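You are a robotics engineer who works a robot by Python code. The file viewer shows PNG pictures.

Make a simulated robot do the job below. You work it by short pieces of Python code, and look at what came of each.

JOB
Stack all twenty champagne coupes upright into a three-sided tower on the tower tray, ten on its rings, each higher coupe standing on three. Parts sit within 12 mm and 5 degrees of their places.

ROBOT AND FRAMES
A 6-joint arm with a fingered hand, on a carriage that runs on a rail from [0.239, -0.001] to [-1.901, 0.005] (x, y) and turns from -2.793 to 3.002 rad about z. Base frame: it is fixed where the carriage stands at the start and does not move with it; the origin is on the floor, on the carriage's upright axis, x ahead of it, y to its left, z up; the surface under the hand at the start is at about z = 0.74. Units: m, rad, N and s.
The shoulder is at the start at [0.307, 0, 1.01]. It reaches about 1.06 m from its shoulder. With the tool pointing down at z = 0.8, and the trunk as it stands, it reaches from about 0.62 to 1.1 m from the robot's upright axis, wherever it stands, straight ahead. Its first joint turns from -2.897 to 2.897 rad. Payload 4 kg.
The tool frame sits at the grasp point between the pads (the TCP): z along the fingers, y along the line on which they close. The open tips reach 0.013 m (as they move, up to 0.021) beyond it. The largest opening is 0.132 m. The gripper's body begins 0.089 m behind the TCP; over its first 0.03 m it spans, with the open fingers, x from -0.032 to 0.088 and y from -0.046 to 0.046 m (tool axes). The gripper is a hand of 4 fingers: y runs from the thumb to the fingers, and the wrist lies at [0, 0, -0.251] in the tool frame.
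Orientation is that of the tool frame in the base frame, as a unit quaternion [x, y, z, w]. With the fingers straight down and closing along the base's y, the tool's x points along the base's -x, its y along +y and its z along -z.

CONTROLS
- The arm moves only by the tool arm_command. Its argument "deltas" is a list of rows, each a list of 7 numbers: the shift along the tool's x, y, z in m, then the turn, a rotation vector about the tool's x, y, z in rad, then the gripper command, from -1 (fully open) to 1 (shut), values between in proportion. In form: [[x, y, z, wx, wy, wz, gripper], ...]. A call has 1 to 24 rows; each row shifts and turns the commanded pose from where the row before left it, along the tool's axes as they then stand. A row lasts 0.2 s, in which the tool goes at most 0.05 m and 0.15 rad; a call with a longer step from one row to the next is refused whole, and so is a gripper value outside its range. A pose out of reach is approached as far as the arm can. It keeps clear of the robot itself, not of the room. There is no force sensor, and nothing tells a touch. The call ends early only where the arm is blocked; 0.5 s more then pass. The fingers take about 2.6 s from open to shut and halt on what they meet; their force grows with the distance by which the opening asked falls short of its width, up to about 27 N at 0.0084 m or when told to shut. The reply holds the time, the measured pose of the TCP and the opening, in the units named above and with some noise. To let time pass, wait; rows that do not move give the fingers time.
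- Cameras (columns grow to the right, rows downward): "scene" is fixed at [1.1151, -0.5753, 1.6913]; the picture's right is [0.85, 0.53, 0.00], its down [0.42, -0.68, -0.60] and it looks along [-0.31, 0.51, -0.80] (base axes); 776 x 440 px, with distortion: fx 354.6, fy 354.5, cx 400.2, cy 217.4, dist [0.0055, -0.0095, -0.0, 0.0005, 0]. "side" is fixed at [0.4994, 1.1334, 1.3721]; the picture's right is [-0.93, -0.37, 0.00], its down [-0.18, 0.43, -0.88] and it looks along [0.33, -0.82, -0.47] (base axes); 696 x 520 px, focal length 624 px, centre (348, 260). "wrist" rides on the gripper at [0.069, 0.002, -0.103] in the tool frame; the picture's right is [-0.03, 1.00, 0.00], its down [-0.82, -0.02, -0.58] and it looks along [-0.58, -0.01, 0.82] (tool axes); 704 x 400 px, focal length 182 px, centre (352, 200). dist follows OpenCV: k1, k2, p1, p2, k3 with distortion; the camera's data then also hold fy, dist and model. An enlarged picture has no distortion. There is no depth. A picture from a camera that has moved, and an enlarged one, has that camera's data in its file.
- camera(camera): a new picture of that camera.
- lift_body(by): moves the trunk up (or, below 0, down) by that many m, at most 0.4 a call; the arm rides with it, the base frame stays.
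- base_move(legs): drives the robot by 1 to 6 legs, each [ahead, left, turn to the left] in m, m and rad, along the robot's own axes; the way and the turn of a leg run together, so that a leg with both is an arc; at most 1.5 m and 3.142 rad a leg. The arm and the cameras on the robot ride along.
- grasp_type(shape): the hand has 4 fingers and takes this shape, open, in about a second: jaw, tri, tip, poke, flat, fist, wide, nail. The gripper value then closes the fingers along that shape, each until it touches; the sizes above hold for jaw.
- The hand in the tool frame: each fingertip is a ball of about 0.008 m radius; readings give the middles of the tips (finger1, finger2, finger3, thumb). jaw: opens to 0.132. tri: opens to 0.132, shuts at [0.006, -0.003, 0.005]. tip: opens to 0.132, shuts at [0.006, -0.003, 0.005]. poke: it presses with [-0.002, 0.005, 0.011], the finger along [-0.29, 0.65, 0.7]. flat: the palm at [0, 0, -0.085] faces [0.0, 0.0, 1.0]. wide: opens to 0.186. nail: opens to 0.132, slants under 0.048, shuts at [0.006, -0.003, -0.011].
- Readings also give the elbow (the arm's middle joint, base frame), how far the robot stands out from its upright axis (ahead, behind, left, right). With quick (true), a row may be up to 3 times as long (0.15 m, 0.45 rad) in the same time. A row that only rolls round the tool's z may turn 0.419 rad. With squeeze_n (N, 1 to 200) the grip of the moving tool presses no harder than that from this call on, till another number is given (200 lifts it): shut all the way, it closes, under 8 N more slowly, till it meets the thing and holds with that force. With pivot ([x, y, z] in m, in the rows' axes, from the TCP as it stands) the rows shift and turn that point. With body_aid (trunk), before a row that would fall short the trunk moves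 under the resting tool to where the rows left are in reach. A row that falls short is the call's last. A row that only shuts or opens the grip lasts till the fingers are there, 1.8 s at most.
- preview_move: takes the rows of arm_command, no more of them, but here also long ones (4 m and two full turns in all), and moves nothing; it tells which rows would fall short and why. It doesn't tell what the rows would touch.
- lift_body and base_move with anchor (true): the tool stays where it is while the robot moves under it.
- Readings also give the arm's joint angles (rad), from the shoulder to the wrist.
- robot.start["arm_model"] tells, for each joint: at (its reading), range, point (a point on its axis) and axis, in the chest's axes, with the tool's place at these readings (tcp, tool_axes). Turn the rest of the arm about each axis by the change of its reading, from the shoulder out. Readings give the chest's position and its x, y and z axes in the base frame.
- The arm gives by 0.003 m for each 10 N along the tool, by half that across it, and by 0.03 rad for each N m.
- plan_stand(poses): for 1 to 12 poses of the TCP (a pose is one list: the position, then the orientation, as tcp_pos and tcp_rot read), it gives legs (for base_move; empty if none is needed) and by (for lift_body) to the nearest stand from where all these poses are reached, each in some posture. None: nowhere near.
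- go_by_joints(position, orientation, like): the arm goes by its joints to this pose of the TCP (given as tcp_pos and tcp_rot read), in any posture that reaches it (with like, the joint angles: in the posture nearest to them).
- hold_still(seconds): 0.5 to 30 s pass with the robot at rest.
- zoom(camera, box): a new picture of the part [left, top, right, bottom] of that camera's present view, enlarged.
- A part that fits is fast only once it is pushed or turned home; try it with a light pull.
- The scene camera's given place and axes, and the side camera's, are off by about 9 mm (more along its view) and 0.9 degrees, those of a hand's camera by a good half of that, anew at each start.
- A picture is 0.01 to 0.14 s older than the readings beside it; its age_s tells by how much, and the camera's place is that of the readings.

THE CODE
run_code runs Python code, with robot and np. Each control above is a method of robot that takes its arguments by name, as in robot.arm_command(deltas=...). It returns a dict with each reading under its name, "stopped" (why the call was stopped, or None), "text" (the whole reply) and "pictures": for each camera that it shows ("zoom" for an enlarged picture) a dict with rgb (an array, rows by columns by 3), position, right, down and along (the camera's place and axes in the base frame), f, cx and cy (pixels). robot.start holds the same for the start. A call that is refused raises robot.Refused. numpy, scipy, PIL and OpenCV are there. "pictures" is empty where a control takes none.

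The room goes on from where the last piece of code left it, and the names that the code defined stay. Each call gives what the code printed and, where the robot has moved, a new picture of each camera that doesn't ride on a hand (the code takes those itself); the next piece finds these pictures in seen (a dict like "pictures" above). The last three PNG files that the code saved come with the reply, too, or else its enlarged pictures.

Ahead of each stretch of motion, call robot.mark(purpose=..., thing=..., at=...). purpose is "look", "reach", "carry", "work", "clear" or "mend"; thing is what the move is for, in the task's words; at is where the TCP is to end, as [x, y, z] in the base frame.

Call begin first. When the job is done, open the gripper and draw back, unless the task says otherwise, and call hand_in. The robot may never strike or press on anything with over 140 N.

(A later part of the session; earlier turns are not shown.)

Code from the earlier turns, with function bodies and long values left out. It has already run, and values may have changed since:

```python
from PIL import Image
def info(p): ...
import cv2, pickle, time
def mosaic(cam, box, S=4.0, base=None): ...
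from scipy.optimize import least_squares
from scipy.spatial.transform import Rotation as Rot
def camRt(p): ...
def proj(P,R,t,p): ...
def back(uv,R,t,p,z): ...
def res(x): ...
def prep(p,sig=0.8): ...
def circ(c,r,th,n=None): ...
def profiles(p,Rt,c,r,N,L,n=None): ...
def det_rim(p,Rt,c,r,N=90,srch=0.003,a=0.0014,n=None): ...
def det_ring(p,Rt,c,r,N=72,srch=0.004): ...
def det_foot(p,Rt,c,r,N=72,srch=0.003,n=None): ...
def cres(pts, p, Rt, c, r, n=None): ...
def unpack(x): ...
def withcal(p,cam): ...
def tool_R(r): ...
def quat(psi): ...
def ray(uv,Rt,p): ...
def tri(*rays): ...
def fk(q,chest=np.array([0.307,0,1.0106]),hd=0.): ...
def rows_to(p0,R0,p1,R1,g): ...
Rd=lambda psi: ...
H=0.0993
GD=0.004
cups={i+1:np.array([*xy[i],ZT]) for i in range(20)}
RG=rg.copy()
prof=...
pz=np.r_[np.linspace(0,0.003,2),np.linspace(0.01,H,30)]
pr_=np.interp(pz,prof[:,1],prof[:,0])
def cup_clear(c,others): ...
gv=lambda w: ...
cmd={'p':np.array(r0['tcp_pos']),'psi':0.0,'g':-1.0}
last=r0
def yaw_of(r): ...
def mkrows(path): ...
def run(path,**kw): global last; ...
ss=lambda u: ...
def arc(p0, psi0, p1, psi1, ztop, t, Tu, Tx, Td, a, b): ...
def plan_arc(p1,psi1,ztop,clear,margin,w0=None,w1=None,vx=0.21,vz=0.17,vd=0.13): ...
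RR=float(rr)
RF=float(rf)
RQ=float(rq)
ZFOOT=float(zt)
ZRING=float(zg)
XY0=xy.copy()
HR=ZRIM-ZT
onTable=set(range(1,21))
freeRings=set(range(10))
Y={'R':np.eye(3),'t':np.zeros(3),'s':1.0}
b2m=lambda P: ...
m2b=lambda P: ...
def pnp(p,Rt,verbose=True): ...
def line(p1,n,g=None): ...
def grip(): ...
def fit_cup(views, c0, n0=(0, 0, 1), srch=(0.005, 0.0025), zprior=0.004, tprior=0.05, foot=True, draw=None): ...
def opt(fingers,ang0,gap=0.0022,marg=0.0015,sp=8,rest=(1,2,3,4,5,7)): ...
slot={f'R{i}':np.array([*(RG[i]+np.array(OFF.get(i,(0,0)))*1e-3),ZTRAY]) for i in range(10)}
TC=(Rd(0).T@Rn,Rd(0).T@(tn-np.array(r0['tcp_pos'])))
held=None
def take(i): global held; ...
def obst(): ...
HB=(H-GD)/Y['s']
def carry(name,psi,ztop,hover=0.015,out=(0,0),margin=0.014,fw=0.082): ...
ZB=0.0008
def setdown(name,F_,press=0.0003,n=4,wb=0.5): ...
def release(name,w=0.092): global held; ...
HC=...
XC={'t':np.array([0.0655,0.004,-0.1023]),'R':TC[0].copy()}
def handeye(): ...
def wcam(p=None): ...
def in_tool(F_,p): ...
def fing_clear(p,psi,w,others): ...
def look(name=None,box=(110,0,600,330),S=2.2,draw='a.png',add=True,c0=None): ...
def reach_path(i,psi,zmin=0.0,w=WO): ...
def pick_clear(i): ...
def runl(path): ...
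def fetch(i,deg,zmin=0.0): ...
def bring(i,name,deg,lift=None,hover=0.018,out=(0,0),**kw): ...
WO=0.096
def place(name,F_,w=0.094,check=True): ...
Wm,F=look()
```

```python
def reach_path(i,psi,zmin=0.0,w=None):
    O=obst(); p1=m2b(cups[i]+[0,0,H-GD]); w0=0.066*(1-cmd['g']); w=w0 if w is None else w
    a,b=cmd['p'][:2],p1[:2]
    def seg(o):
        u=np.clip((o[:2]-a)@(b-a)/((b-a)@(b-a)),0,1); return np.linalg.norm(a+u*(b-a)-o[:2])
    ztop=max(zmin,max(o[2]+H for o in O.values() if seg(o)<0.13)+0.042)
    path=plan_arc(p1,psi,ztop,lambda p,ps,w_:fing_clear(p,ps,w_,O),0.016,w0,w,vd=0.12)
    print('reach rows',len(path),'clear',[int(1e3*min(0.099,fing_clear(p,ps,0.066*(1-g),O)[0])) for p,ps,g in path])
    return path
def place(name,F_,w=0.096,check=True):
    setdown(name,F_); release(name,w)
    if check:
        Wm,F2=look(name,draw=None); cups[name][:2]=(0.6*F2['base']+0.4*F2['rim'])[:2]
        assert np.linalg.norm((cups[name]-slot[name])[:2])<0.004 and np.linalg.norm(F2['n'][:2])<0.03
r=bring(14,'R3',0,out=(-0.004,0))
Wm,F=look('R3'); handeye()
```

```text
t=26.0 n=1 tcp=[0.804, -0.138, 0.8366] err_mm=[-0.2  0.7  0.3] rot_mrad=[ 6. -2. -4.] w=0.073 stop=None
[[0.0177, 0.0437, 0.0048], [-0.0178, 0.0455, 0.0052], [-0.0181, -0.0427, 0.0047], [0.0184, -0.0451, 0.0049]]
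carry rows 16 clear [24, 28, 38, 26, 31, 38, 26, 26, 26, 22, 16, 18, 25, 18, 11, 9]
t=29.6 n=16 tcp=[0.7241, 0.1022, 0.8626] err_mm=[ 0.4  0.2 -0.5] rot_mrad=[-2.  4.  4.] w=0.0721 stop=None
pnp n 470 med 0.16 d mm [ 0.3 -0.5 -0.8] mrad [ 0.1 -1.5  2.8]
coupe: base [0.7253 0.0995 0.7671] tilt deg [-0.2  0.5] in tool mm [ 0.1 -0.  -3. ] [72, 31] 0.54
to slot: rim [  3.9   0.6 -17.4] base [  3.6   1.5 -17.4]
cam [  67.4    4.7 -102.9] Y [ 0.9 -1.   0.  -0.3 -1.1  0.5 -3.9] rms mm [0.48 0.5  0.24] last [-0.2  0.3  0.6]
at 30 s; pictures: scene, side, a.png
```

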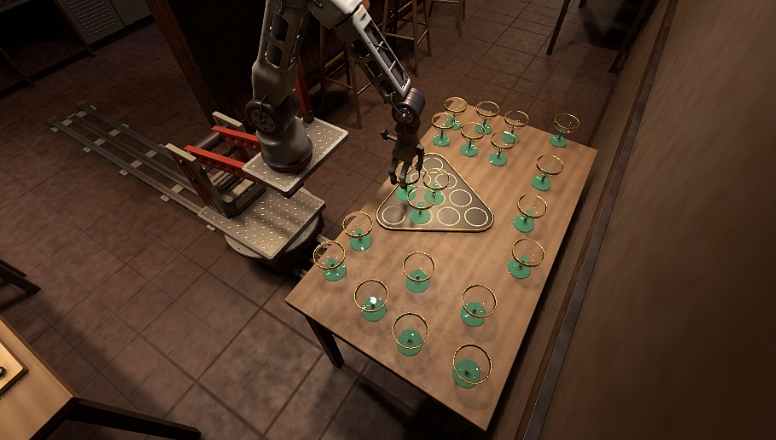

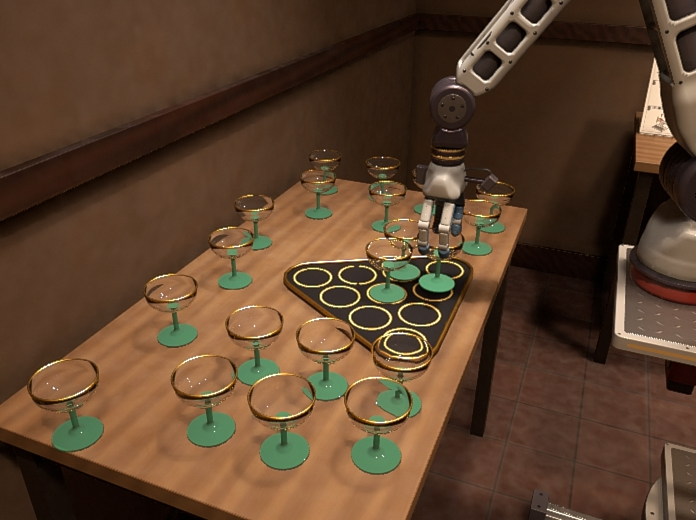

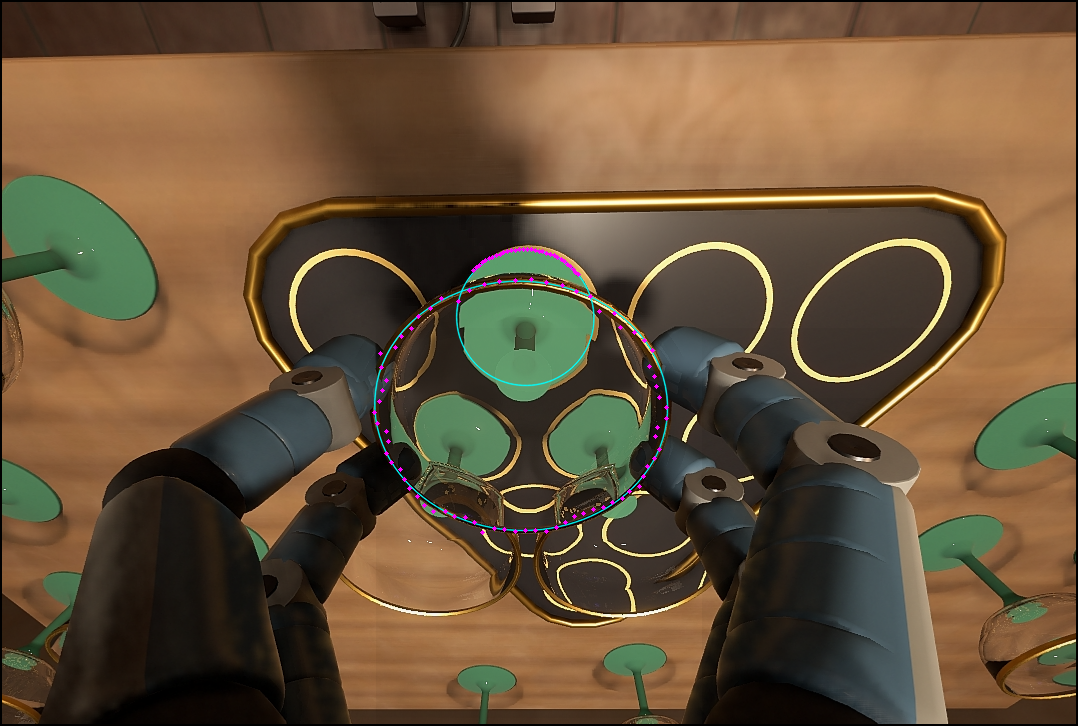

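```python
def setdown(name,F_,press=0.0004,n=4,wb=0.5):
    d=wb*(slot[name]-F_['base'])+(1-wb)*(slot[name]+[0,0,HR]-F_['rim'])
    tz=in_tool(F_,Wm)[0][2]
    d[2]+=ZB-press+0.5*np.clip(-0.0038-tz,-0.001,0.001)
    assert np.linalg.norm(d[:2])<0.012 and -0.04<d[2]<0, d
    p0=cmd['p'].copy()
    path=[(p0+np.r_[d[:2]*ss(k/(n-0.5)),d[2]*ss(k/n)],cmd['psi'],cmd['g']) for k in range(1,n+1)]
    return run(path)
place('R3',F)
r=fetch(6,-30)
Wm,F=look(draw=None); handeye()
r=bring(6,'R1',-60,out=(-0.002,0.0035))
Wm,F=look('R1'); handeye()
```

```text
t=30.7 n=4 tcp=[0.7267, 0.1034, 0.8461] err_mm=[-0.7  0.4  0.4] rot_mrad=[-2.  4.  4.] w=0.0721 stop=None
t=32.3 n=1 tcp=[0.7267, 0.1033, 0.8462] err_mm=[-0.7  0.3  0.5] rot_mrad=[-2.  4.  4.] w=0.0948 stop=None
pnp n 404 med 0.18 d mm [-0.3  0.6 -0.5] mrad [-0.3 -1.3  2.5]
coupe: base [0.7287 0.1016 0.7493] tilt deg [-0.3  0.5] in tool mm [ 0.3 -0.2 -2.3] [72, 30] 0.46
to slot: rim [ 0.7 -1.4  0.4] base [ 0.2 -0.6  0.4]
reach rows 17 clear [6, 20, 28, 28, 28, 28, 28, 33, 50, 37, 37, 37, 36, 29, 14, 6, 6]
t=36.2 n=17 tcp=[0.8094, 0.4342, 0.8346] err_mm=[-0.1 -0.9 -1.8] rot_mrad=[-4. -1.  2.] w=0.0948 stop=None
pnp n 496 med 0.16 d mm [ 0.2 -1.  -0.8] mrad [ 2.3 -1.5  1. ]
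coupe: base [0.8103 0.433  0.7414] tilt deg [-0.2  0.2] in tool mm [ 1.   1.  -4.1] [72, 31] 0.25
cam [  67.4    4.8 -102.9] Y [ 0.8 -1.1  0.  -0.6 -1.3  0.2 -4.5] rms mm [0.47 0.54 0.32] last [-0.2  0.9  0.6]
t=37.9 n=1 tcp=[0.8093, 0.4342, 0.8345] err_mm=[-0.2 -0.9 -1.9] rot_mrad=[-4. -1.  2.] w=0.0729 stop=None
[[0.0178, 0.0442, 0.0051], [-0.0182, 0.0439, 0.0052], [-0.0181, -0.0439, 0.0049], [0.0182, -0.0443, 0.0057]]
carry rows 14 clear [22, 28, 44, 32, 35, 51, 70, 64, 38, 25, 27, 17, 10, 8]
t=41.0 n=14 tcp=[0.727, 0.1982, 0.8624] err_mm=[ 1.   0.8 -0.7] rot_mrad=[ 4. -0. -2.] w=0.0705 stop=None
pnp n 303 med 0.16 d mm [1.  0.7 0.8] mrad [-1.4  0.6 -1.7]
coupe: base [0.7284 0.1974 0.7704] tilt deg [-0.3 -0.1] in tool mm [ 0.8 -0.2 -4.7] [72, 32] 0.36
to slot: rim [  1.6  -4.7 -20.7] base [  1.1  -4.9 -20.7]
cam [  67.6    4.8 -103. ] Y [ 1.  -1.2  0.  -0.6 -1.  -0.  -4.8] rms mm [0.52 0.53 0.38] last [-0.8 -0.6 -0.7]
at 41 s; pictures: scene, side, a.png
```

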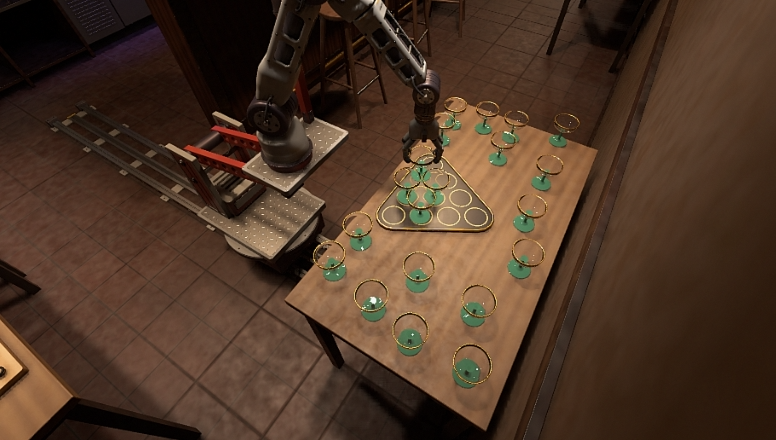

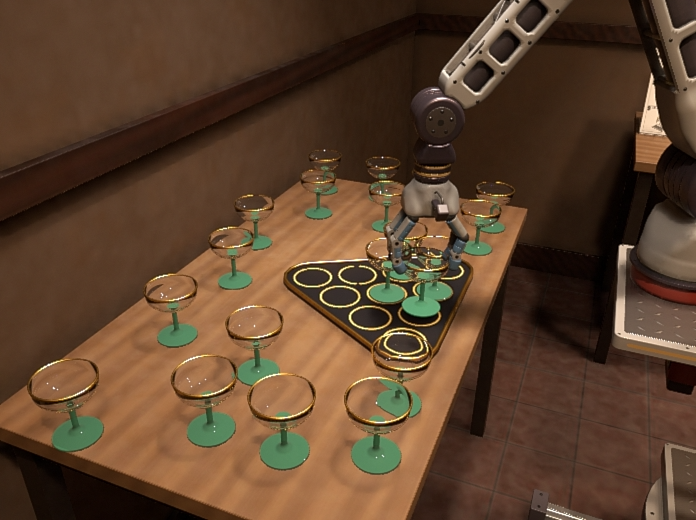

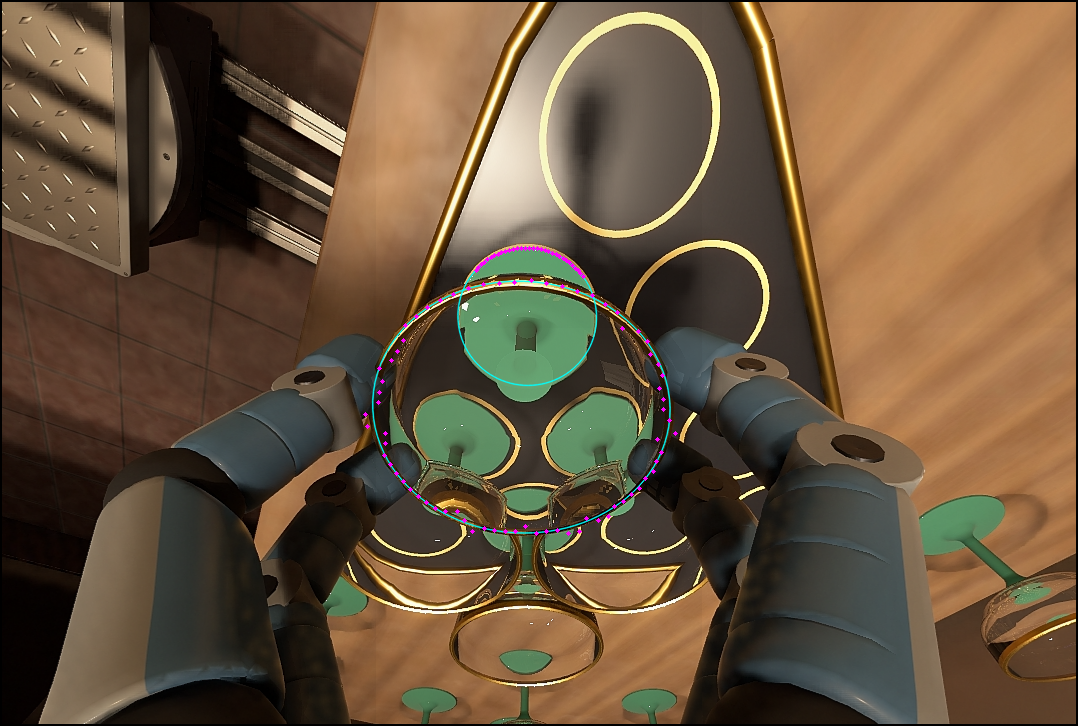

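```python
place('R1',F)
print(pick_clear(5))
r=fetch(5,-105)
Wm,F=look(draw=None); handeye()
r=bring(5,'R2',-120,out=(0.002,0.0035))
Wm,F=look('R2'); handeye()
```

```text
t=42.1 n=4 tcp=[0.7274, 0.1924, 0.8433] err_mm=[ 0.1 -0.3 -0. ] rot_mrad=[5. 1. 2.] w=0.0705 stop=None
t=43.7 n=1 tcp=[0.728, 0.1934, 0.8429] err_mm=[ 0.7  0.7 -0.4] rot_mrad=[ 3. -2.  2.] w=0.094 stop=None
pnp n 233 med 0.26 d mm [ 0.3  1.3 -0.1] mrad [ 0.3 -1.7  0.3]
coupe: base [0.729  0.193  0.7495] tilt deg [-0.3  0.3] in tool mm [ 1.2  0.1 -4.6] [72, 30] 0.78
to slot: rim [ 1.  -1.   0.2] base [ 0.5 -0.4  0.2]
{-150: -1, -135: 8, -120: 22, -105: 37, -90: 53, -75: 42, -60: 26, -45: 11, -30: 0, -15: -3, 0: 0}
reach rows 13 clear [5, 20, 29, 29, 36, 63, 52, 38, 37, 29, 15, 6, 6]
t=46.7 n=13 tcp=[0.6916, 0.4291, 0.8355] err_mm=[-0.2 -0.1 -1.1] rot_mrad=[0. 0. 2.] w=0.094 stop=None
pnp n 176 med 0.15 d mm [-0.2 -0.3 -0.9] mrad [ 1.2 -2.3 -0.9]
coupe: base [0.6936 0.4267 0.7416] tilt deg [-0.2  0.2] in tool mm [ 0.4  0.1 -4.3] [72, 32] 0.32
cam [  67.6    4.9 -102.9] Y [ 0.9 -1.2  0.  -0.6 -1.1  0.1 -4.8] rms mm [0.49 0.59 0.42] last [0.2 0.2 0.8]
t=48.7 n=1 tcp=[0.6915, 0.429, 0.8352] err_mm=[-0.3 -0.2 -1.4] rot_mrad=[0. 0. 2.] w=0.0707 stop=None
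[[0.0182, 0.0434, 0.0045], [-0.0181, 0.0427, 0.0047], [-0.0179, -0.0436, 0.005], [0.0191, -0.0427, 0.0052]]
carry rows 13 clear [23, 28, 48, 65, 99, 70, 45, 25, 18, 24, 19, 11, 9]
t=51.8 n=13 tcp=[0.8082, 0.2454, 0.8626] err_mm=[-0.5  0.3 -0.4] rot_mrad=[-1.  2. -2.] w=0.0706 stop=None
pnp n 208 med 0.14 d mm [-0.9 -0.4 -0.8] mrad [-1.5 -1.4 -1.1]
coupe: base [0.8087 0.2429 0.7685] tilt deg [0.  0.6] in tool mm [ 0.9 -0.4 -4.5] [72, 33] 0.77
to slot: rim [ -0.8  -4.1 -18.8] base [ -0.8  -3.  -18.8]
cam [  67.4    5.  -102.8] Y [ 0.7 -1.1  0.  -0.4 -0.7  0.1 -4.8] rms mm [0.51 0.6  0.45] last [0.7 0.3 0.7]
at 52 s; pictures: scene, side, a.png
```

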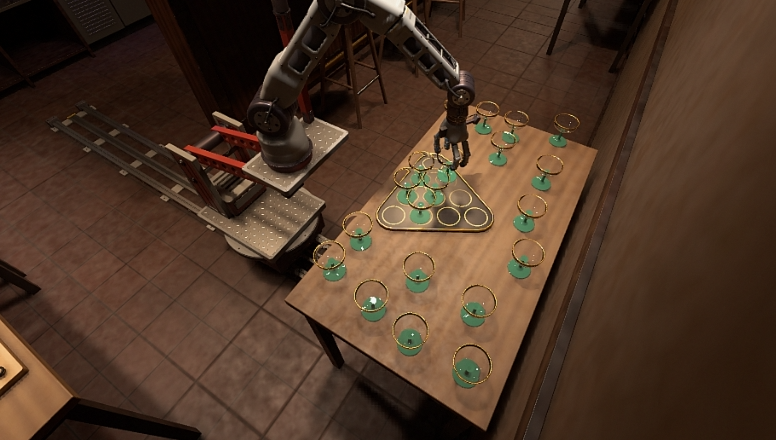

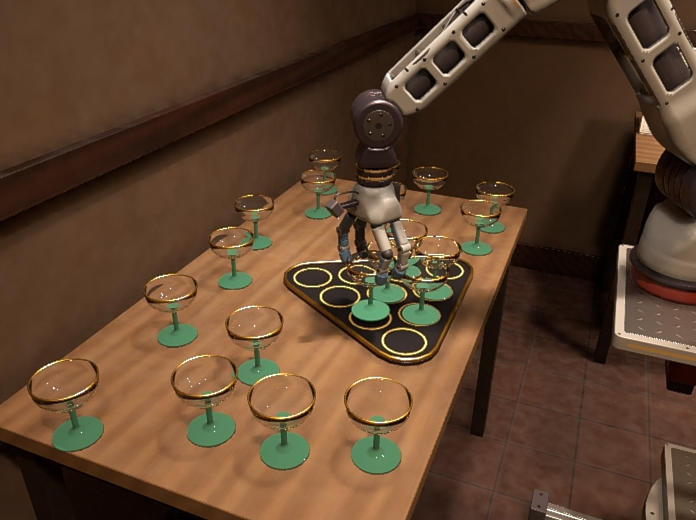

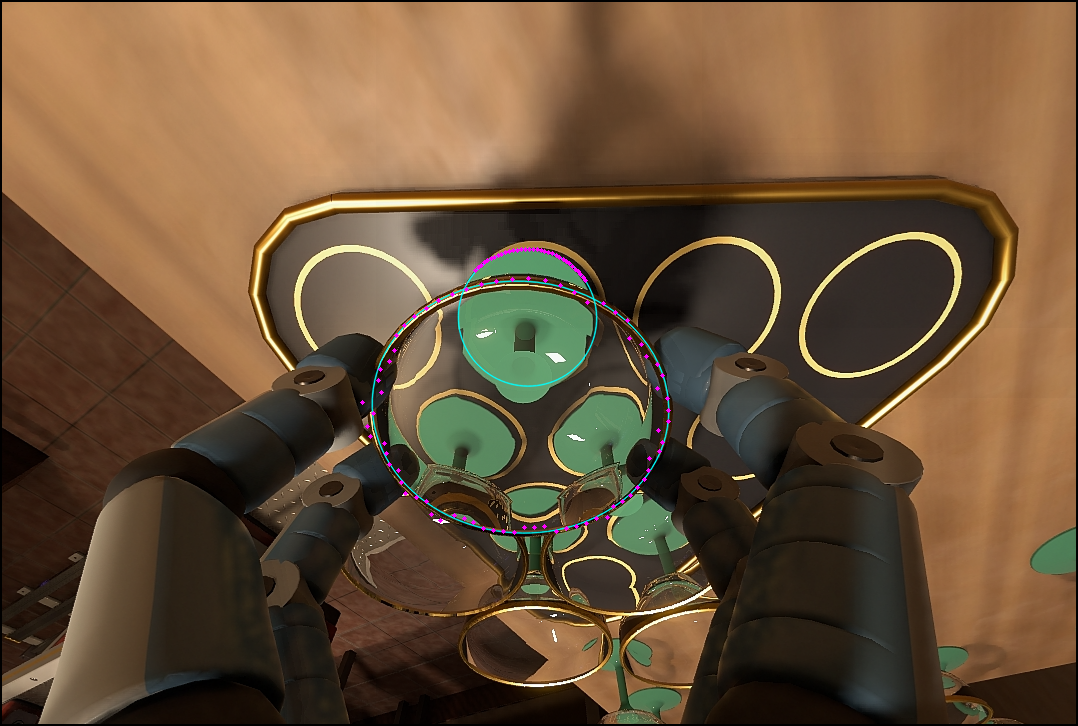

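```python
place('R2',F)
print(pick_clear(1))
r=fetch(1,-105)
Wm,F=look(draw=None); handeye()
r=bring(1,'R0',-60,lift=0.05,out=(-0.002,0.0035))
Wm,F=look('R0'); handeye()
```

```text
t=52.8 n=4 tcp=[0.8069, 0.2419, 0.8449] err_mm=[-1.   0.4  0. ] rot_mrad=[-1.  2. -2.] w=0.0706 stop=None
t=54.4 n=1 tcp=[0.8069, 0.242, 0.845] err_mm=[-1.   0.5  0.1] rot_mrad=[ 0.  0. -2.] w=0.0949 stop=None
pnp n 174 med 0.12 d mm [-0.1  0.2 -0.4] mrad [-2.2 -1.6 -1.5]
coupe: base [0.8085 0.2404 0.7497] tilt deg [-0.2  0.6] in tool mm [ 1.  -0.8 -3.2] [72, 31] 0.8
to slot: rim [-0.2 -1.5  0. ] base [-0.5 -0.5  0. ]
{-150: 56, -135: 40, -120: 25, -105: 14, -90: 9, -75: 12, -60: 10, -45: 10, -30: 18, -15: 31, 0: 46}
reach rows 16 clear [6, 20, 29, 28, 28, 28, 43, 64, 41, 37, 37, 37, 30, 15, 6, 6]
t=58.0 n=16 tcp=[0.689, 0.5408, 0.837] err_mm=[0.7 0.2 0.4] rot_mrad=[-4.  2. -2.] w=0.095 stop=None
pnp n 244 med 0.15 d mm [0.8 1.9 0.4] mrad [-3.  -1.6  1.9]
coupe: base [0.6896 0.5375 0.7411] tilt deg [0.  0.4] in tool mm [-1.3 -0.3 -2.2] [72, 35] 0.32
cam [  67.5    4.8 -102.7] Y [ 0.7 -1.1  0.  -0.2 -0.2 -0.6 -4.3] rms mm [0.51 0.68 0.46] last [-0.6 -1.5 -0.3]
t=60.0 n=1 tcp=[0.6892, 0.5406, 0.8366] err_mm=[ 0.9 -0.   0. ] rot_mrad=[-4.  2. -2.] w=0.0712 stop=None
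[[0.0176, 0.0425, 0.005], [-0.0182, 0.0438, 0.0048], [-0.0178, -0.0443, 0.0054], [0.0188, -0.0444, 0.005]]
carry rows 13 clear [19, 32, 45, 53, 71, 99, 99, 57, 35, 21, 13, 9, 8]
t=63.1 n=13 tcp=[0.7245, 0.2885, 0.8625] err_mm=[-0.8 -1.4 -0.5] rot_mrad=[-1. -2.  2.] w=0.0714 stop=None
pnp n 169 med 0.25 d mm [-0.5 -0.8 -1. ] mrad [ 2.  -2.2 -0.2]
coupe: base [0.7243 0.2867 0.7667] tilt deg [ 0.6 -0.3] in tool mm [-0.9 -1.1 -3. ] [72, 36] 0.8
to slot: rim [  3.2  -1.4 -17. ] base [  4.3  -1.9 -17. ]
cam [  67.4    4.8 -102.7] Y [ 0.7 -1.1  0.  -0.3 -0.2 -0.4 -4.4] rms mm [0.51 0.69 0.49] last [0.4 0.8 0.9]
at 63 s; pictures: scene, side, a.png
```

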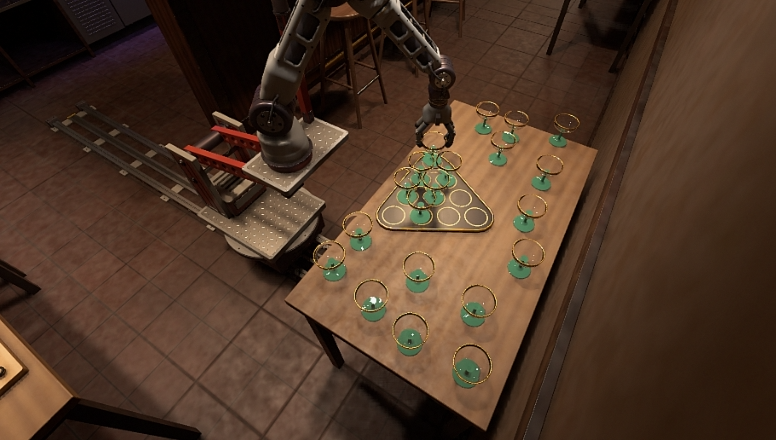

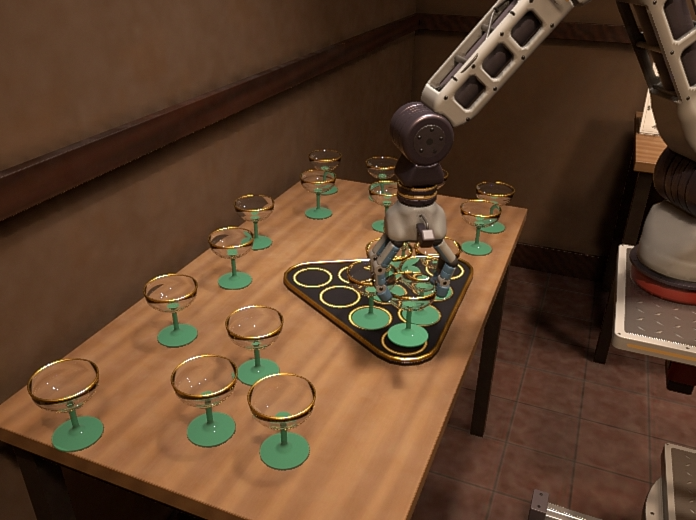

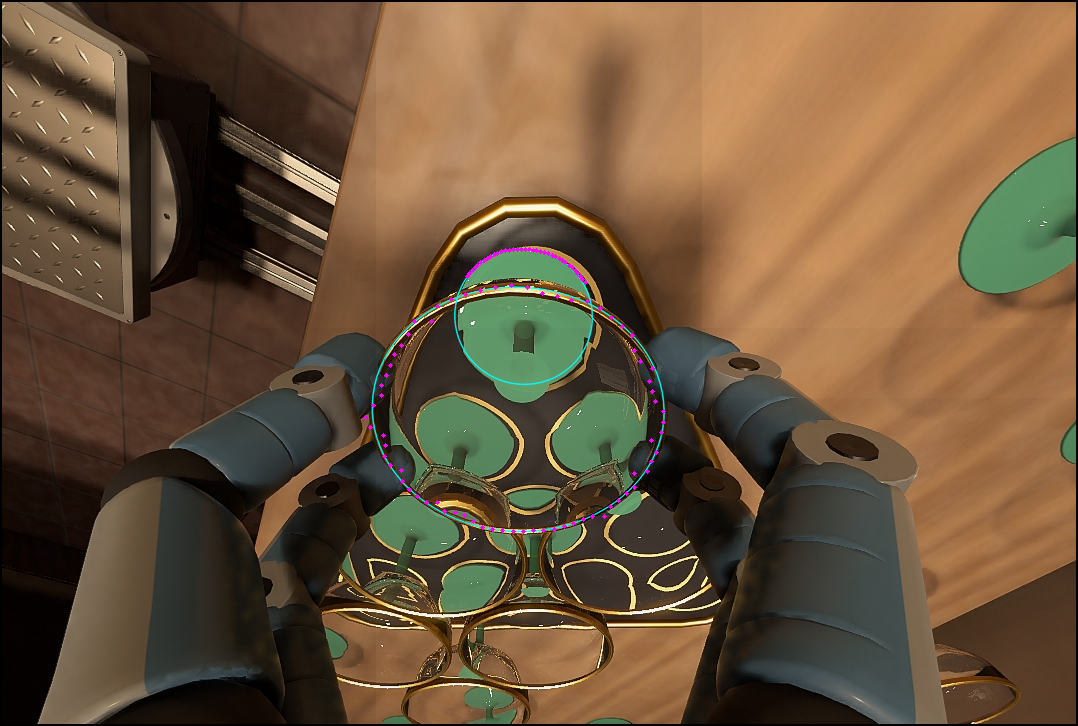

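```python
def pnp(p,Rt,verbose=True):
    if '_g' not in p: prep(p)
    R0,t0=Rt; d=np.zeros(6)
    mk=lambda d:(R0@Rot.from_rotvec(d[3:]).as_matrix(),t0+d[:3])
    th=np.linspace(0,6.28,30)
    for sr in (0.005,0.003):
        Rt=mk(d); ob=[]
        def vis(c):
            q=(np.array(c)-Rt[1])@Rt[0]; return q[2]>0.06 and np.linalg.norm(q)<0.62
        hulls=[]
        for c in list(cups.values())+([b2m(cmd['p']-[0,0,HB])] if held else []):
            P=np.vstack([circ(c+[0,0,z_],r_+0.002,th) for r_,z_ in prof[4:]])
            if (((P-Rt[1])@Rt[0])[:,2]>0.02).all(): hulls.append(cv2.convexHull(proj(P,*Rt,p).astype(np.float32)))
        def free(pts): return pts[np.array([all(cv2.pointPolygonTest(h,(float(q[0]),float(q[1])),False)<0 for h in hulls) for q in pts],bool)]
        for i in range(10):
            c=[*RG[i],ZRING]
            if vis(c): ob.append((c,RQ,free(det_ring(p,Rt,c,RQ,N=48,srch=sr)),1.0 if i in freeRings else 0.5))
        for i in onTable:
            c=[*XY0[i-1],ZFOOT]
            if vis(c): ob.append((c,RF,free(det_foot(p,Rt,c,RF,N=48,srch=sr)),0.5))
        for k,c in cups.items():
            c=c+[0,0,HR]
            if vis(c): ob.append((c,RR,det_rim(p,Rt,c,RR,N=40,srch=min(sr,0.003)),0.3 if k in onTable else 0.2))
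        ob=[o for o in ob if len(o[2])>6]
        f=lambda d: np.concatenate([w*cres(pts,p,mk(d),c,r) for c,r,pts,w in ob]+[d[:3]/0.002,d[3:]/0.004])
        s=least_squares(f,d,loss='cauchy',f_scale=0.4,x_scale=0.001); d=s.x
    if verbose: print('pnp n',len(s.fun),'med',round(float(np.median(np.abs(s.fun))),2),'d mm',np.round(d[:3]*1e3,1),'mrad',np.round(d[3:]*1e3,1))
    return mk(d)
slot['R0'][1]+=0.0008; slot['R6'][1]-=0.0008
Wm,F=look('R0',add=False,draw=None)
place('R0',F)
print(pick_clear(13))
r=fetch(13,-120)
Wm,F=look(draw=None); handeye()
r=bring(13,'R6',-120,lift=0.05,out=(-0.002,-0.0035))
Wm,F=look('R6'); handeye()
```

```text
pnp n 226 med 0.36 d mm [-0.9 -0.5 -1. ] mrad [-1.3 -1.3 -0.5]
coupe: base [0.7242 0.2865 0.7669] tilt deg [ 0.5 -0.1] in tool mm [-0.9 -1.1 -3. ] [72, 36] 0.79
to slot: rim [  3.5  -0.6 -17.2] base [  4.4  -0.9 -17.2]
t=64.4 n=4 tcp=[0.7298, 0.2877, 0.8464] err_mm=[ 0.6 -1.5  0.6] rot_mrad=[ 0.  0. -0.] w=0.0714 stop=None
t=65.9 n=1 tcp=[0.7299, 0.2877, 0.8461] err_mm=[ 0.7 -1.5  0.3] rot_mrad=[ 0.  0. -0.] w=0.0936 stop=None
pnp n 208 med 0.45 d mm [-0.7 -0.6  0. ] mrad [-1.1  1.6  0.9]
coupe: base [0.7301 0.2849 0.7502] tilt deg [-0.5  0.5] in tool mm [-0.5 -1.3 -2.4] [72, 32] 0.55
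to slot: rim [-0.6 -0.2 -0.5] base [-1.4  0.7 -0.5]
{-150: 15, -135: 26, -120: 40, -105: 56, -90: 65, -75: 49, -60: 34, -45: 21, -30: 12, -15: 11, 0: 14}
reach rows 20 clear [5, 19, 29, 28, 28, 28, 28, 28, 28, 28, 28, 36, 47, 38, 37, 38, 30, 15, 6, 6]
t=70.3 n=20 tcp=[0.6941, -0.1299, 0.8373] err_mm=[ 1.5 -1.5  1.1] rot_mrad=[ 1. -2. -2.] w=0.0937 stop=None
pnp n 183 med 0.21 d mm [ 2.2 -2.6  0.9] mrad [ 2.2 -2.3  0.7]
coupe: base [ 0.694  -0.1283  0.7413] tilt deg [0.  0.2] in tool mm [ 1.2 -3.  -2.3] [72, 30] 0.51
cam [  67.5    5.1 -102.7] Y [ 0.8 -1.4  0.  -0.4 -0.3  0.8 -4. ] rms mm [0.63 0.83 0.49] last [-1.6  2.  -0.8]
t=71.8 n=1 tcp=[0.694, -0.1298, 0.8372] err_mm=[ 1.4 -1.4  1. ] rot_mrad=[ 1. -2. -2.] w=0.0737 stop=None
[[0.0169, 0.0425, 0.0045], [-0.0179, 0.0436, 0.0049], [-0.0182, -0.0441, 0.0048], [0.0182, -0.046, 0.0054]]
carry rows 9 clear [38, 46, 70, 99, 46, 23, 13, 10, 9]
t=74.1 n=9 tcp=[0.7249, 0.0056, 0.8636] err_mm=[0.5 0.7 0.6] rot_mrad=[ 3. -1. -2.] w=0.073 stop=None
pnp n 213 med 0.16 d mm [1.  0.3 1.1] mrad [-0.  -2.3 -0.9]
coupe: base [0.7259 0.0055 0.7689] tilt deg [0.1 0.7] in tool mm [ 1.6 -1.5 -2.9] [72, 29] 0.6
to slot: rim [  1.7   0.8 -19.2] base [  1.9   2.  -19.2]
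cam [  67.7    5.1 -102.8] Y [ 0.9 -1.4  0.  -0.4 -0.3  1.1 -4.3] rms mm [0.63 0.83 0.54] last [-0.7 -0.2 -1.1]
at 74 s; pictures: scene, side, a.png
```

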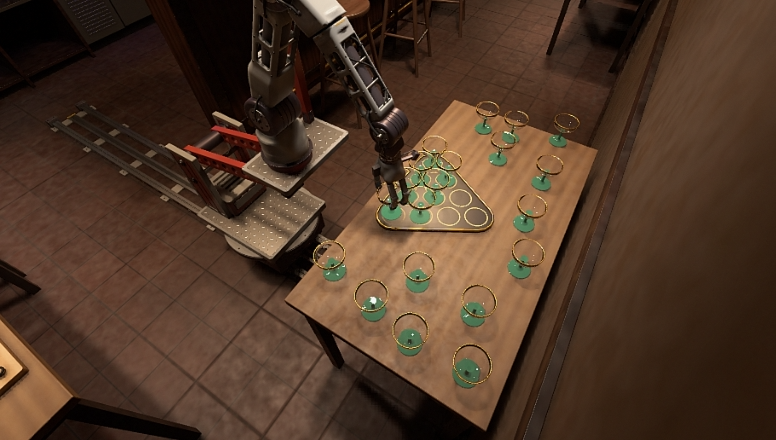

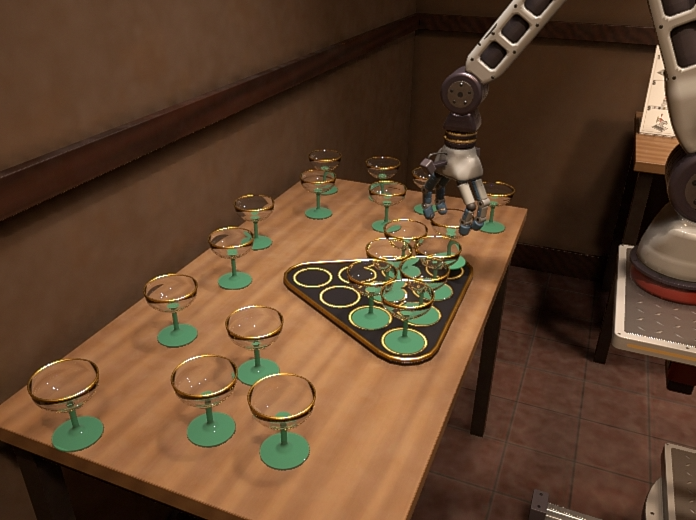

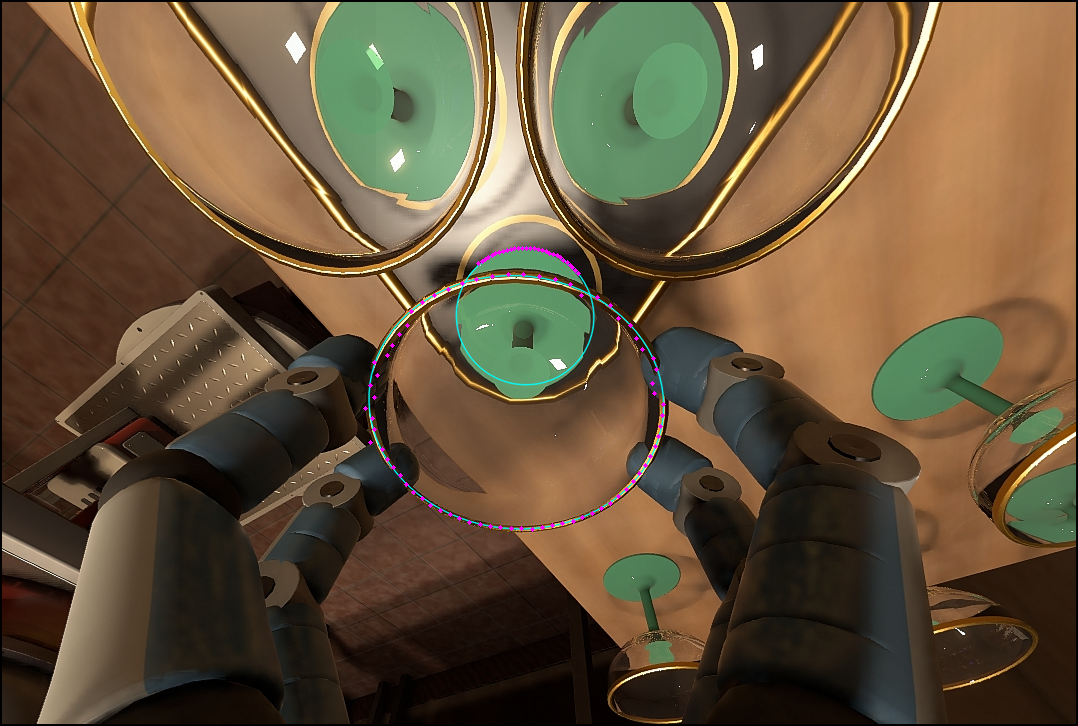

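```python
place('R6',F)
O=obst(); p1=m2b(cups[16]+[0,0,H+0.04])
path=plan_arc(p1,np.radians(-45),m2b(slot['R6'])[2]+H+0.042,lambda p,ps,w_:fing_clear(p,ps,0.096,O),0.016)
print([int(1e3*min(0.099,fing_clear(p,ps,0.096,O)[0])) for p,ps,g in path])
robot.mark(purpose='reach',thing='champagne coupe',at=[float(v) for v in m2b(cups[16]+[0,0,H-GD])])
run(path)
r=robot.grasp_type(shape='tip'); last=r; cmd['g']=-1.0; print(r['text'])
Wm=mosaic('wrist',[0,0,704,400],2); Image.fromarray(Wm['rgb']).save('a.png')
Z=mosaic('scene',[360,180,489,300],6); Image.fromarray(Z['rgb']).save('b.png')
```

```text
t=75.2 n=4 tcp=[0.7268, 0.0058, 0.8453] err_mm=[ 0.5 -0.5  1.5] rot_mrad=[ 1. -2. -2.] w=0.073 stop=None
t=76.8 n=1 tcp=[0.7268, 0.0058, 0.8454] err_mm=[ 0.5 -0.5  1.6] rot_mrad=[ 1. -2. -2.] w=0.0944 stop=None
pnp n 208 med 0.21 d mm [ 0.4 -1.3  1.3] mrad [ 0.8 -1.8 -0.7]
coupe: base [0.7278 0.0058 0.7493] tilt deg [-0.2  0.4] in tool mm [ 1.6 -1.6 -2.3] [72, 31] 0.66
to slot: rim [0.4 1.1 0.4] base [0.  1.7 0.4]
[6, 20, 29, 28, 28, 28, 28, 28, 37, 42, 39, 37, 37, 38, 39, 38, 35, 32, 30]
t=81.0 n=19 tcp=[0.9161, -0.1575, 0.881] err_mm=[ 0.4 -0.9  0.7] rot_mrad=[ 6. -2.  1.] w=0.0945 stop=None
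time_s: 81.9
tcp_pos: [0.9162, -0.1573, 0.8811]
tcp_rot: [0.382, 0.924, 0.003, 0.0]
width: 0.1303
shape: tip
fingertips: [[0.0178, 0.0745, 0.0045], [-0.0177, 0.0742, 0.0056], [-0.018, -0.0742, 0.005], [0.0179, -0.0731, 0.0065]]
joint angles: [0.255, 0.679, 0.0, 1.503, 0.007, 0.958, -1.044]
elbow: [0.595, -0.0758, 1.3129]
trunk travel left (down, up): [-0.325, 0.303]
robot x, y, heading: [-0.0002, 0.0053, 0.005]
stands out: [0.993, 2.132, 0.248, 0.238]
chest position: [0.307, 0.0006, 1.0113]
chest axes: [[1.0, 0.0, 0.0], [0.0, 1.0, 0.0], [0.0, 0.0, 1.0]]
at 82 s; pictures: scene, side, a.png, b.png
```

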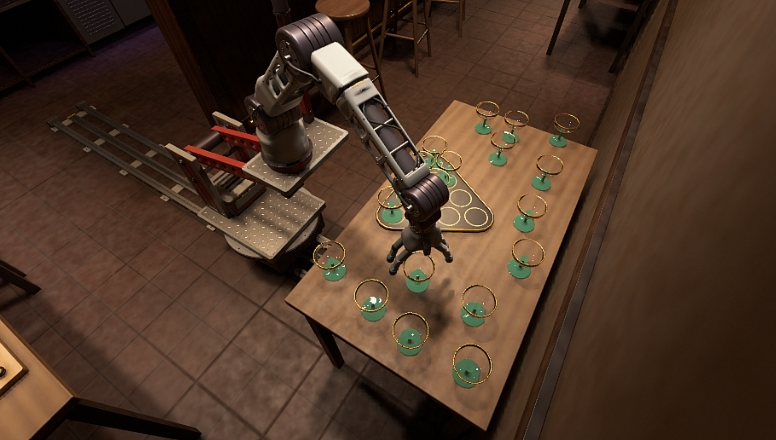

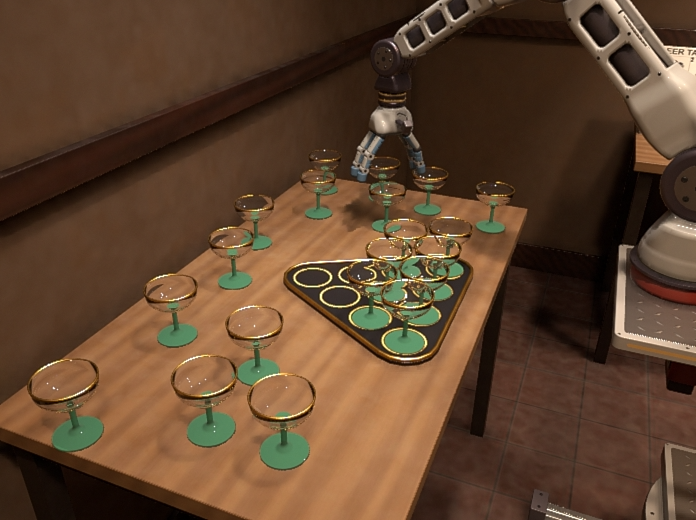

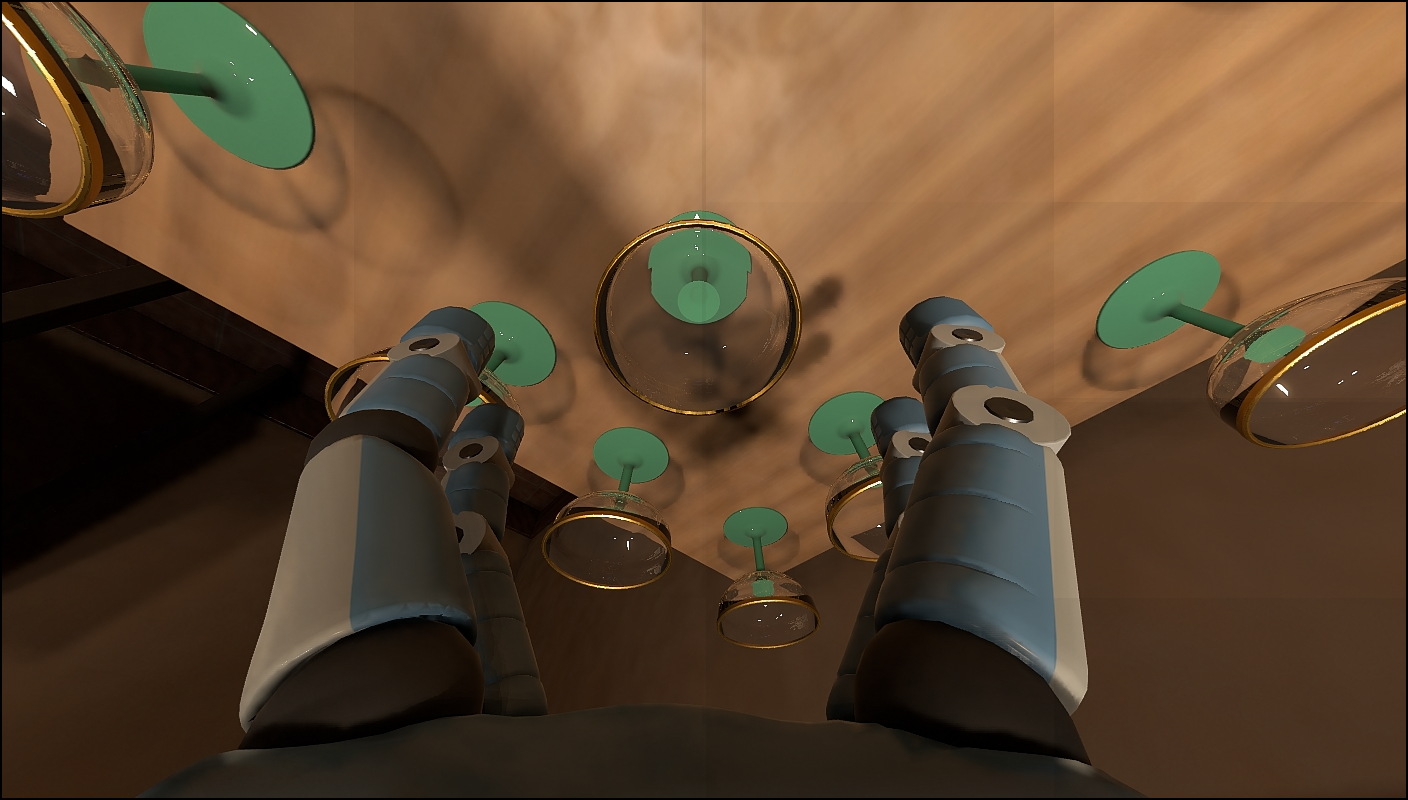

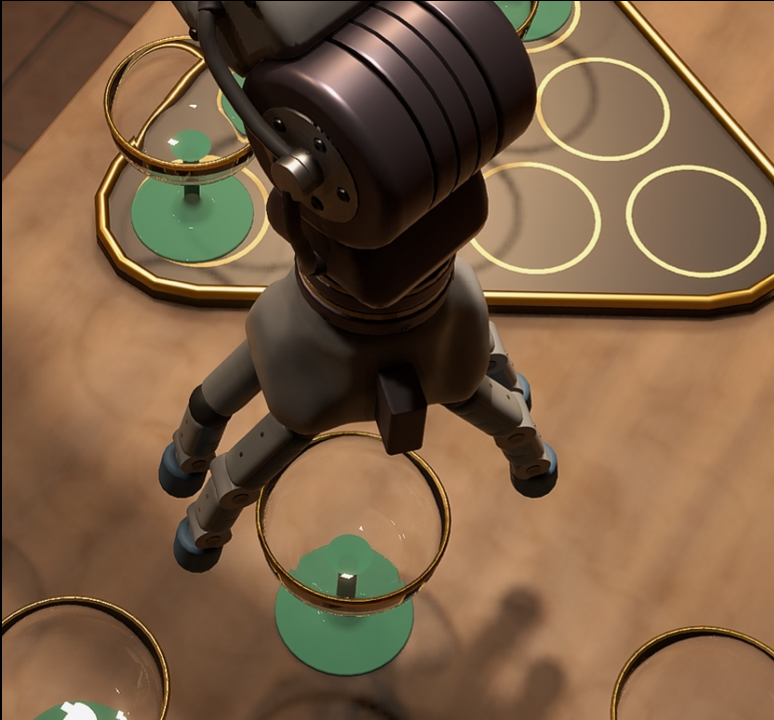

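```python
Rt=pnp(Wm,wcam())
eh=(Rt[1]-wcam()[1])
pg=m2b(cups[16]+[0,0,H-GD])-Rd(cmd['psi'])@np.array([0.018,0,0])-eh*[1,1,0]
r=run(line(pg+[0,0,0.026],4,gv(0.102))); print(r['fingertips'])
Wm=mosaic('wrist',[110,0,600,330],2.2); Image.fromarray(Wm['rgb']).save('a.png')
```

```text
pnp n 443 med 0.2 d mm [ 0.3 -1.5  0.2] mrad [ 0.2 -0.2  0.7]
t=83.2 n=4 tcp=[0.9277, -0.1693, 0.8623] err_mm=[-0.4 -1.5  0.2] rot_mrad=[ 6. -2.  1.] w=0.1025 stop=None
[[0.0179, 0.0567, 0.006], [-0.0184, 0.0575, 0.0058], [-0.0177, -0.0575, 0.0057], [0.0183, -0.06, 0.0052]]
at 83 s; pictures: scene, side, a.png
```

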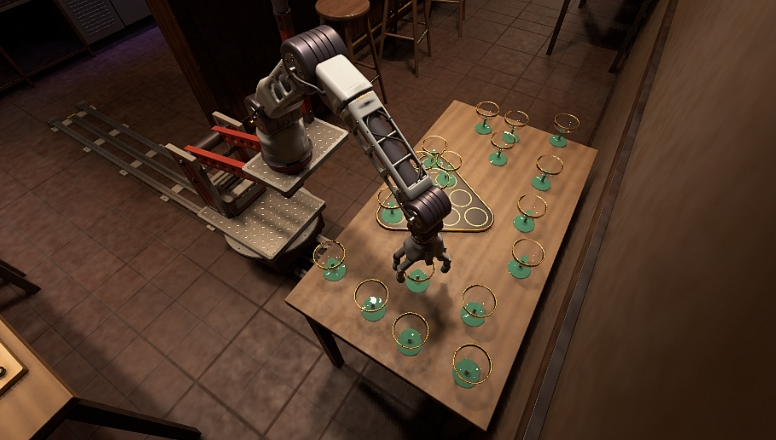

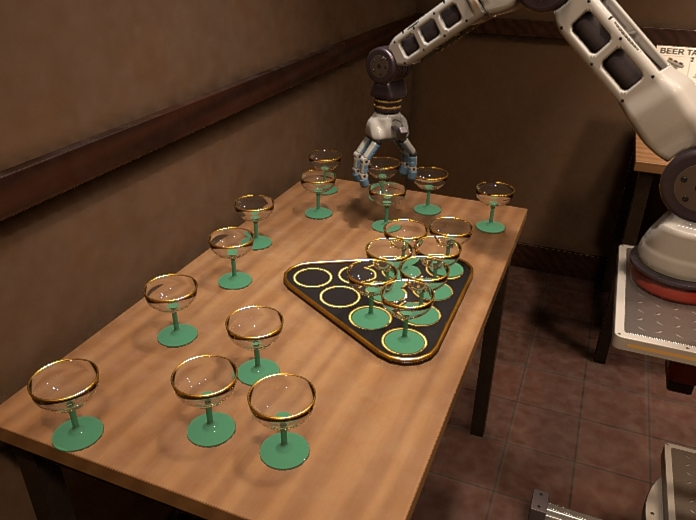

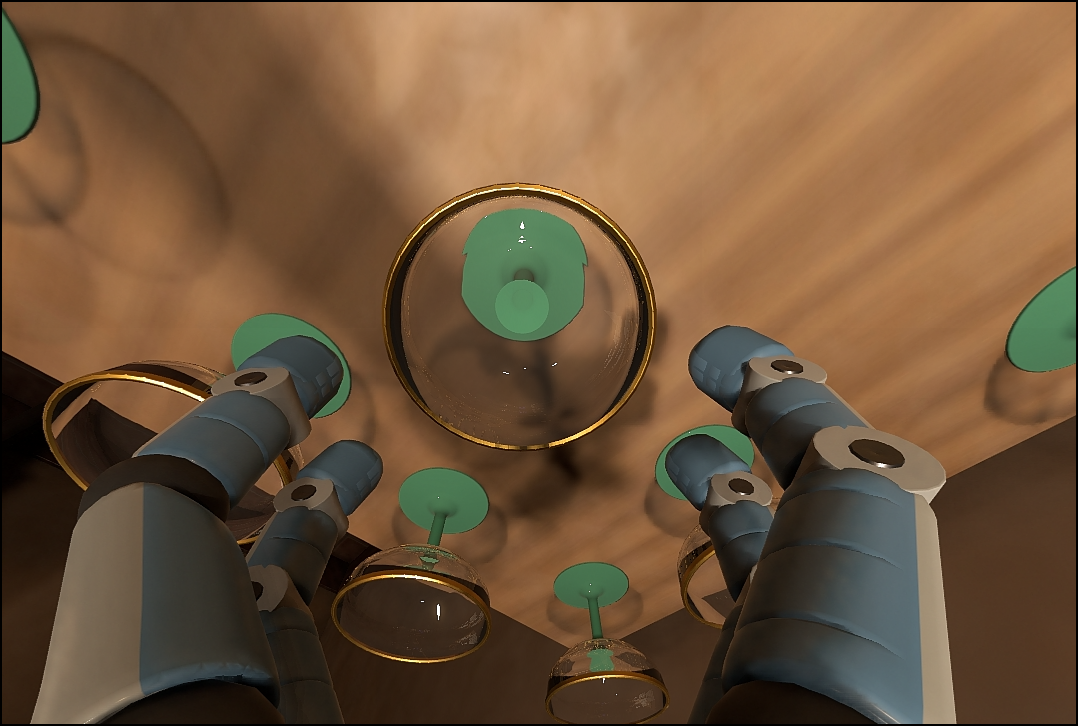

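```python
XCUP=np.zeros(3)
def look(name=None,box=(110,0,600,330),S=2.2,draw='a.png',add=True,c0=None):
    Wm=mosaic('wrist',list(box),S); Rt=pnp(Wm,wcam()); Wm['_Rt']=Rt
    if add: HC.append((cmd['p'].copy(),cmd['psi'],tool_R(last),Rt))
    if c0 is None: c0=b2m(cmd['p']+Rd(cmd['psi'])@XCUP-[0,0,HB])+(Rt[1]-wcam()[1])
    F_=fit_cup([(Wm,Rt)],c0,draw=draw)
    t_,n_=in_tool(F_,Wm)
    print('coupe: base',F_['base'],'tilt deg',np.round(np.degrees(F_['n'][:2]),1),'in tool mm',np.round(t_*1e3,1),F_['cnt'],round(F_['med'],2))
    if name: print('to slot: rim',np.round((slot[name]+[0,0,HR]-F_['rim'])*1e3,1),'base',np.round((slot[name]-F_['base'])*1e3,1))
    return Wm,F_
Wm,F=look(c0=cups[16],draw=None)
t_,_=in_tool(F,Wm)
XCUP=np.array([0.0168,0,0])
p1=cmd['p']+Rd(cmd['psi'])@np.array([t_[0]-XCUP[0],t_[1]+0.0005,0]); p1[2]=m2b(cups[16]+[0,0,H-GD])[2]
r=run(line(p1,4)); Wm,F=look(draw=None)
r=run([(cmd['p'].copy(),cmd['psi'],gv(0.070))],squeeze_n=8); print(r['fingertips'])
Wm,F=look()
Z=mosaic('side',[330,130,446,245],6); Image.fromarray(Z['rgb']).save('b.png')
```

```text
pnp n 346 med 0.2 d mm [ 0.9 -1.9  0.8] mrad [2.6 0.3 1.1]
coupe: base [ 0.9169 -0.1641  0.7391] tilt deg [0.7 4.5] in tool mm [17.4  0.8 26.3] [72] 0.77
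t=84.4 n=4 tcp=[0.9296, -0.1665, 0.8369] err_mm=[ 0.9 -0.   0.8] rot_mrad=[ 6. -2.  1.] w=0.1013 stop=None
pnp n 261 med 0.23 d mm [ 1.4 -1.3  0.8] mrad [1.6 0.6 1.3]
coupe: base [ 0.919  -0.1651  0.739 ] tilt deg [-0.7  5.2] in tool mm [17.4 -1.2  0.4] [72] 1.07
t=86.1 n=1 tcp=[0.9295, -0.1667, 0.8366] err_mm=[ 0.8 -0.2  0.5] rot_mrad=[ 6. -2.  1.] w=0.0695 stop=None
[[0.0176, 0.0451, 0.0048], [-0.0174, 0.0316, 0.0039], [-0.0181, -0.0351, 0.0047], [0.0192, -0.0492, 0.0054]]
pnp n 235 med 0.3 d mm [ 1.3 -1.5  0.4] mrad [ 1.5 -0.   1.1]
coupe: base [ 0.9173 -0.1596  0.7413] tilt deg [-0.8  1.7] in tool mm [18.5 -2.6 -2.7] [71] 0.49
at 86 s; pictures: scene, side, a.png, b.png
```

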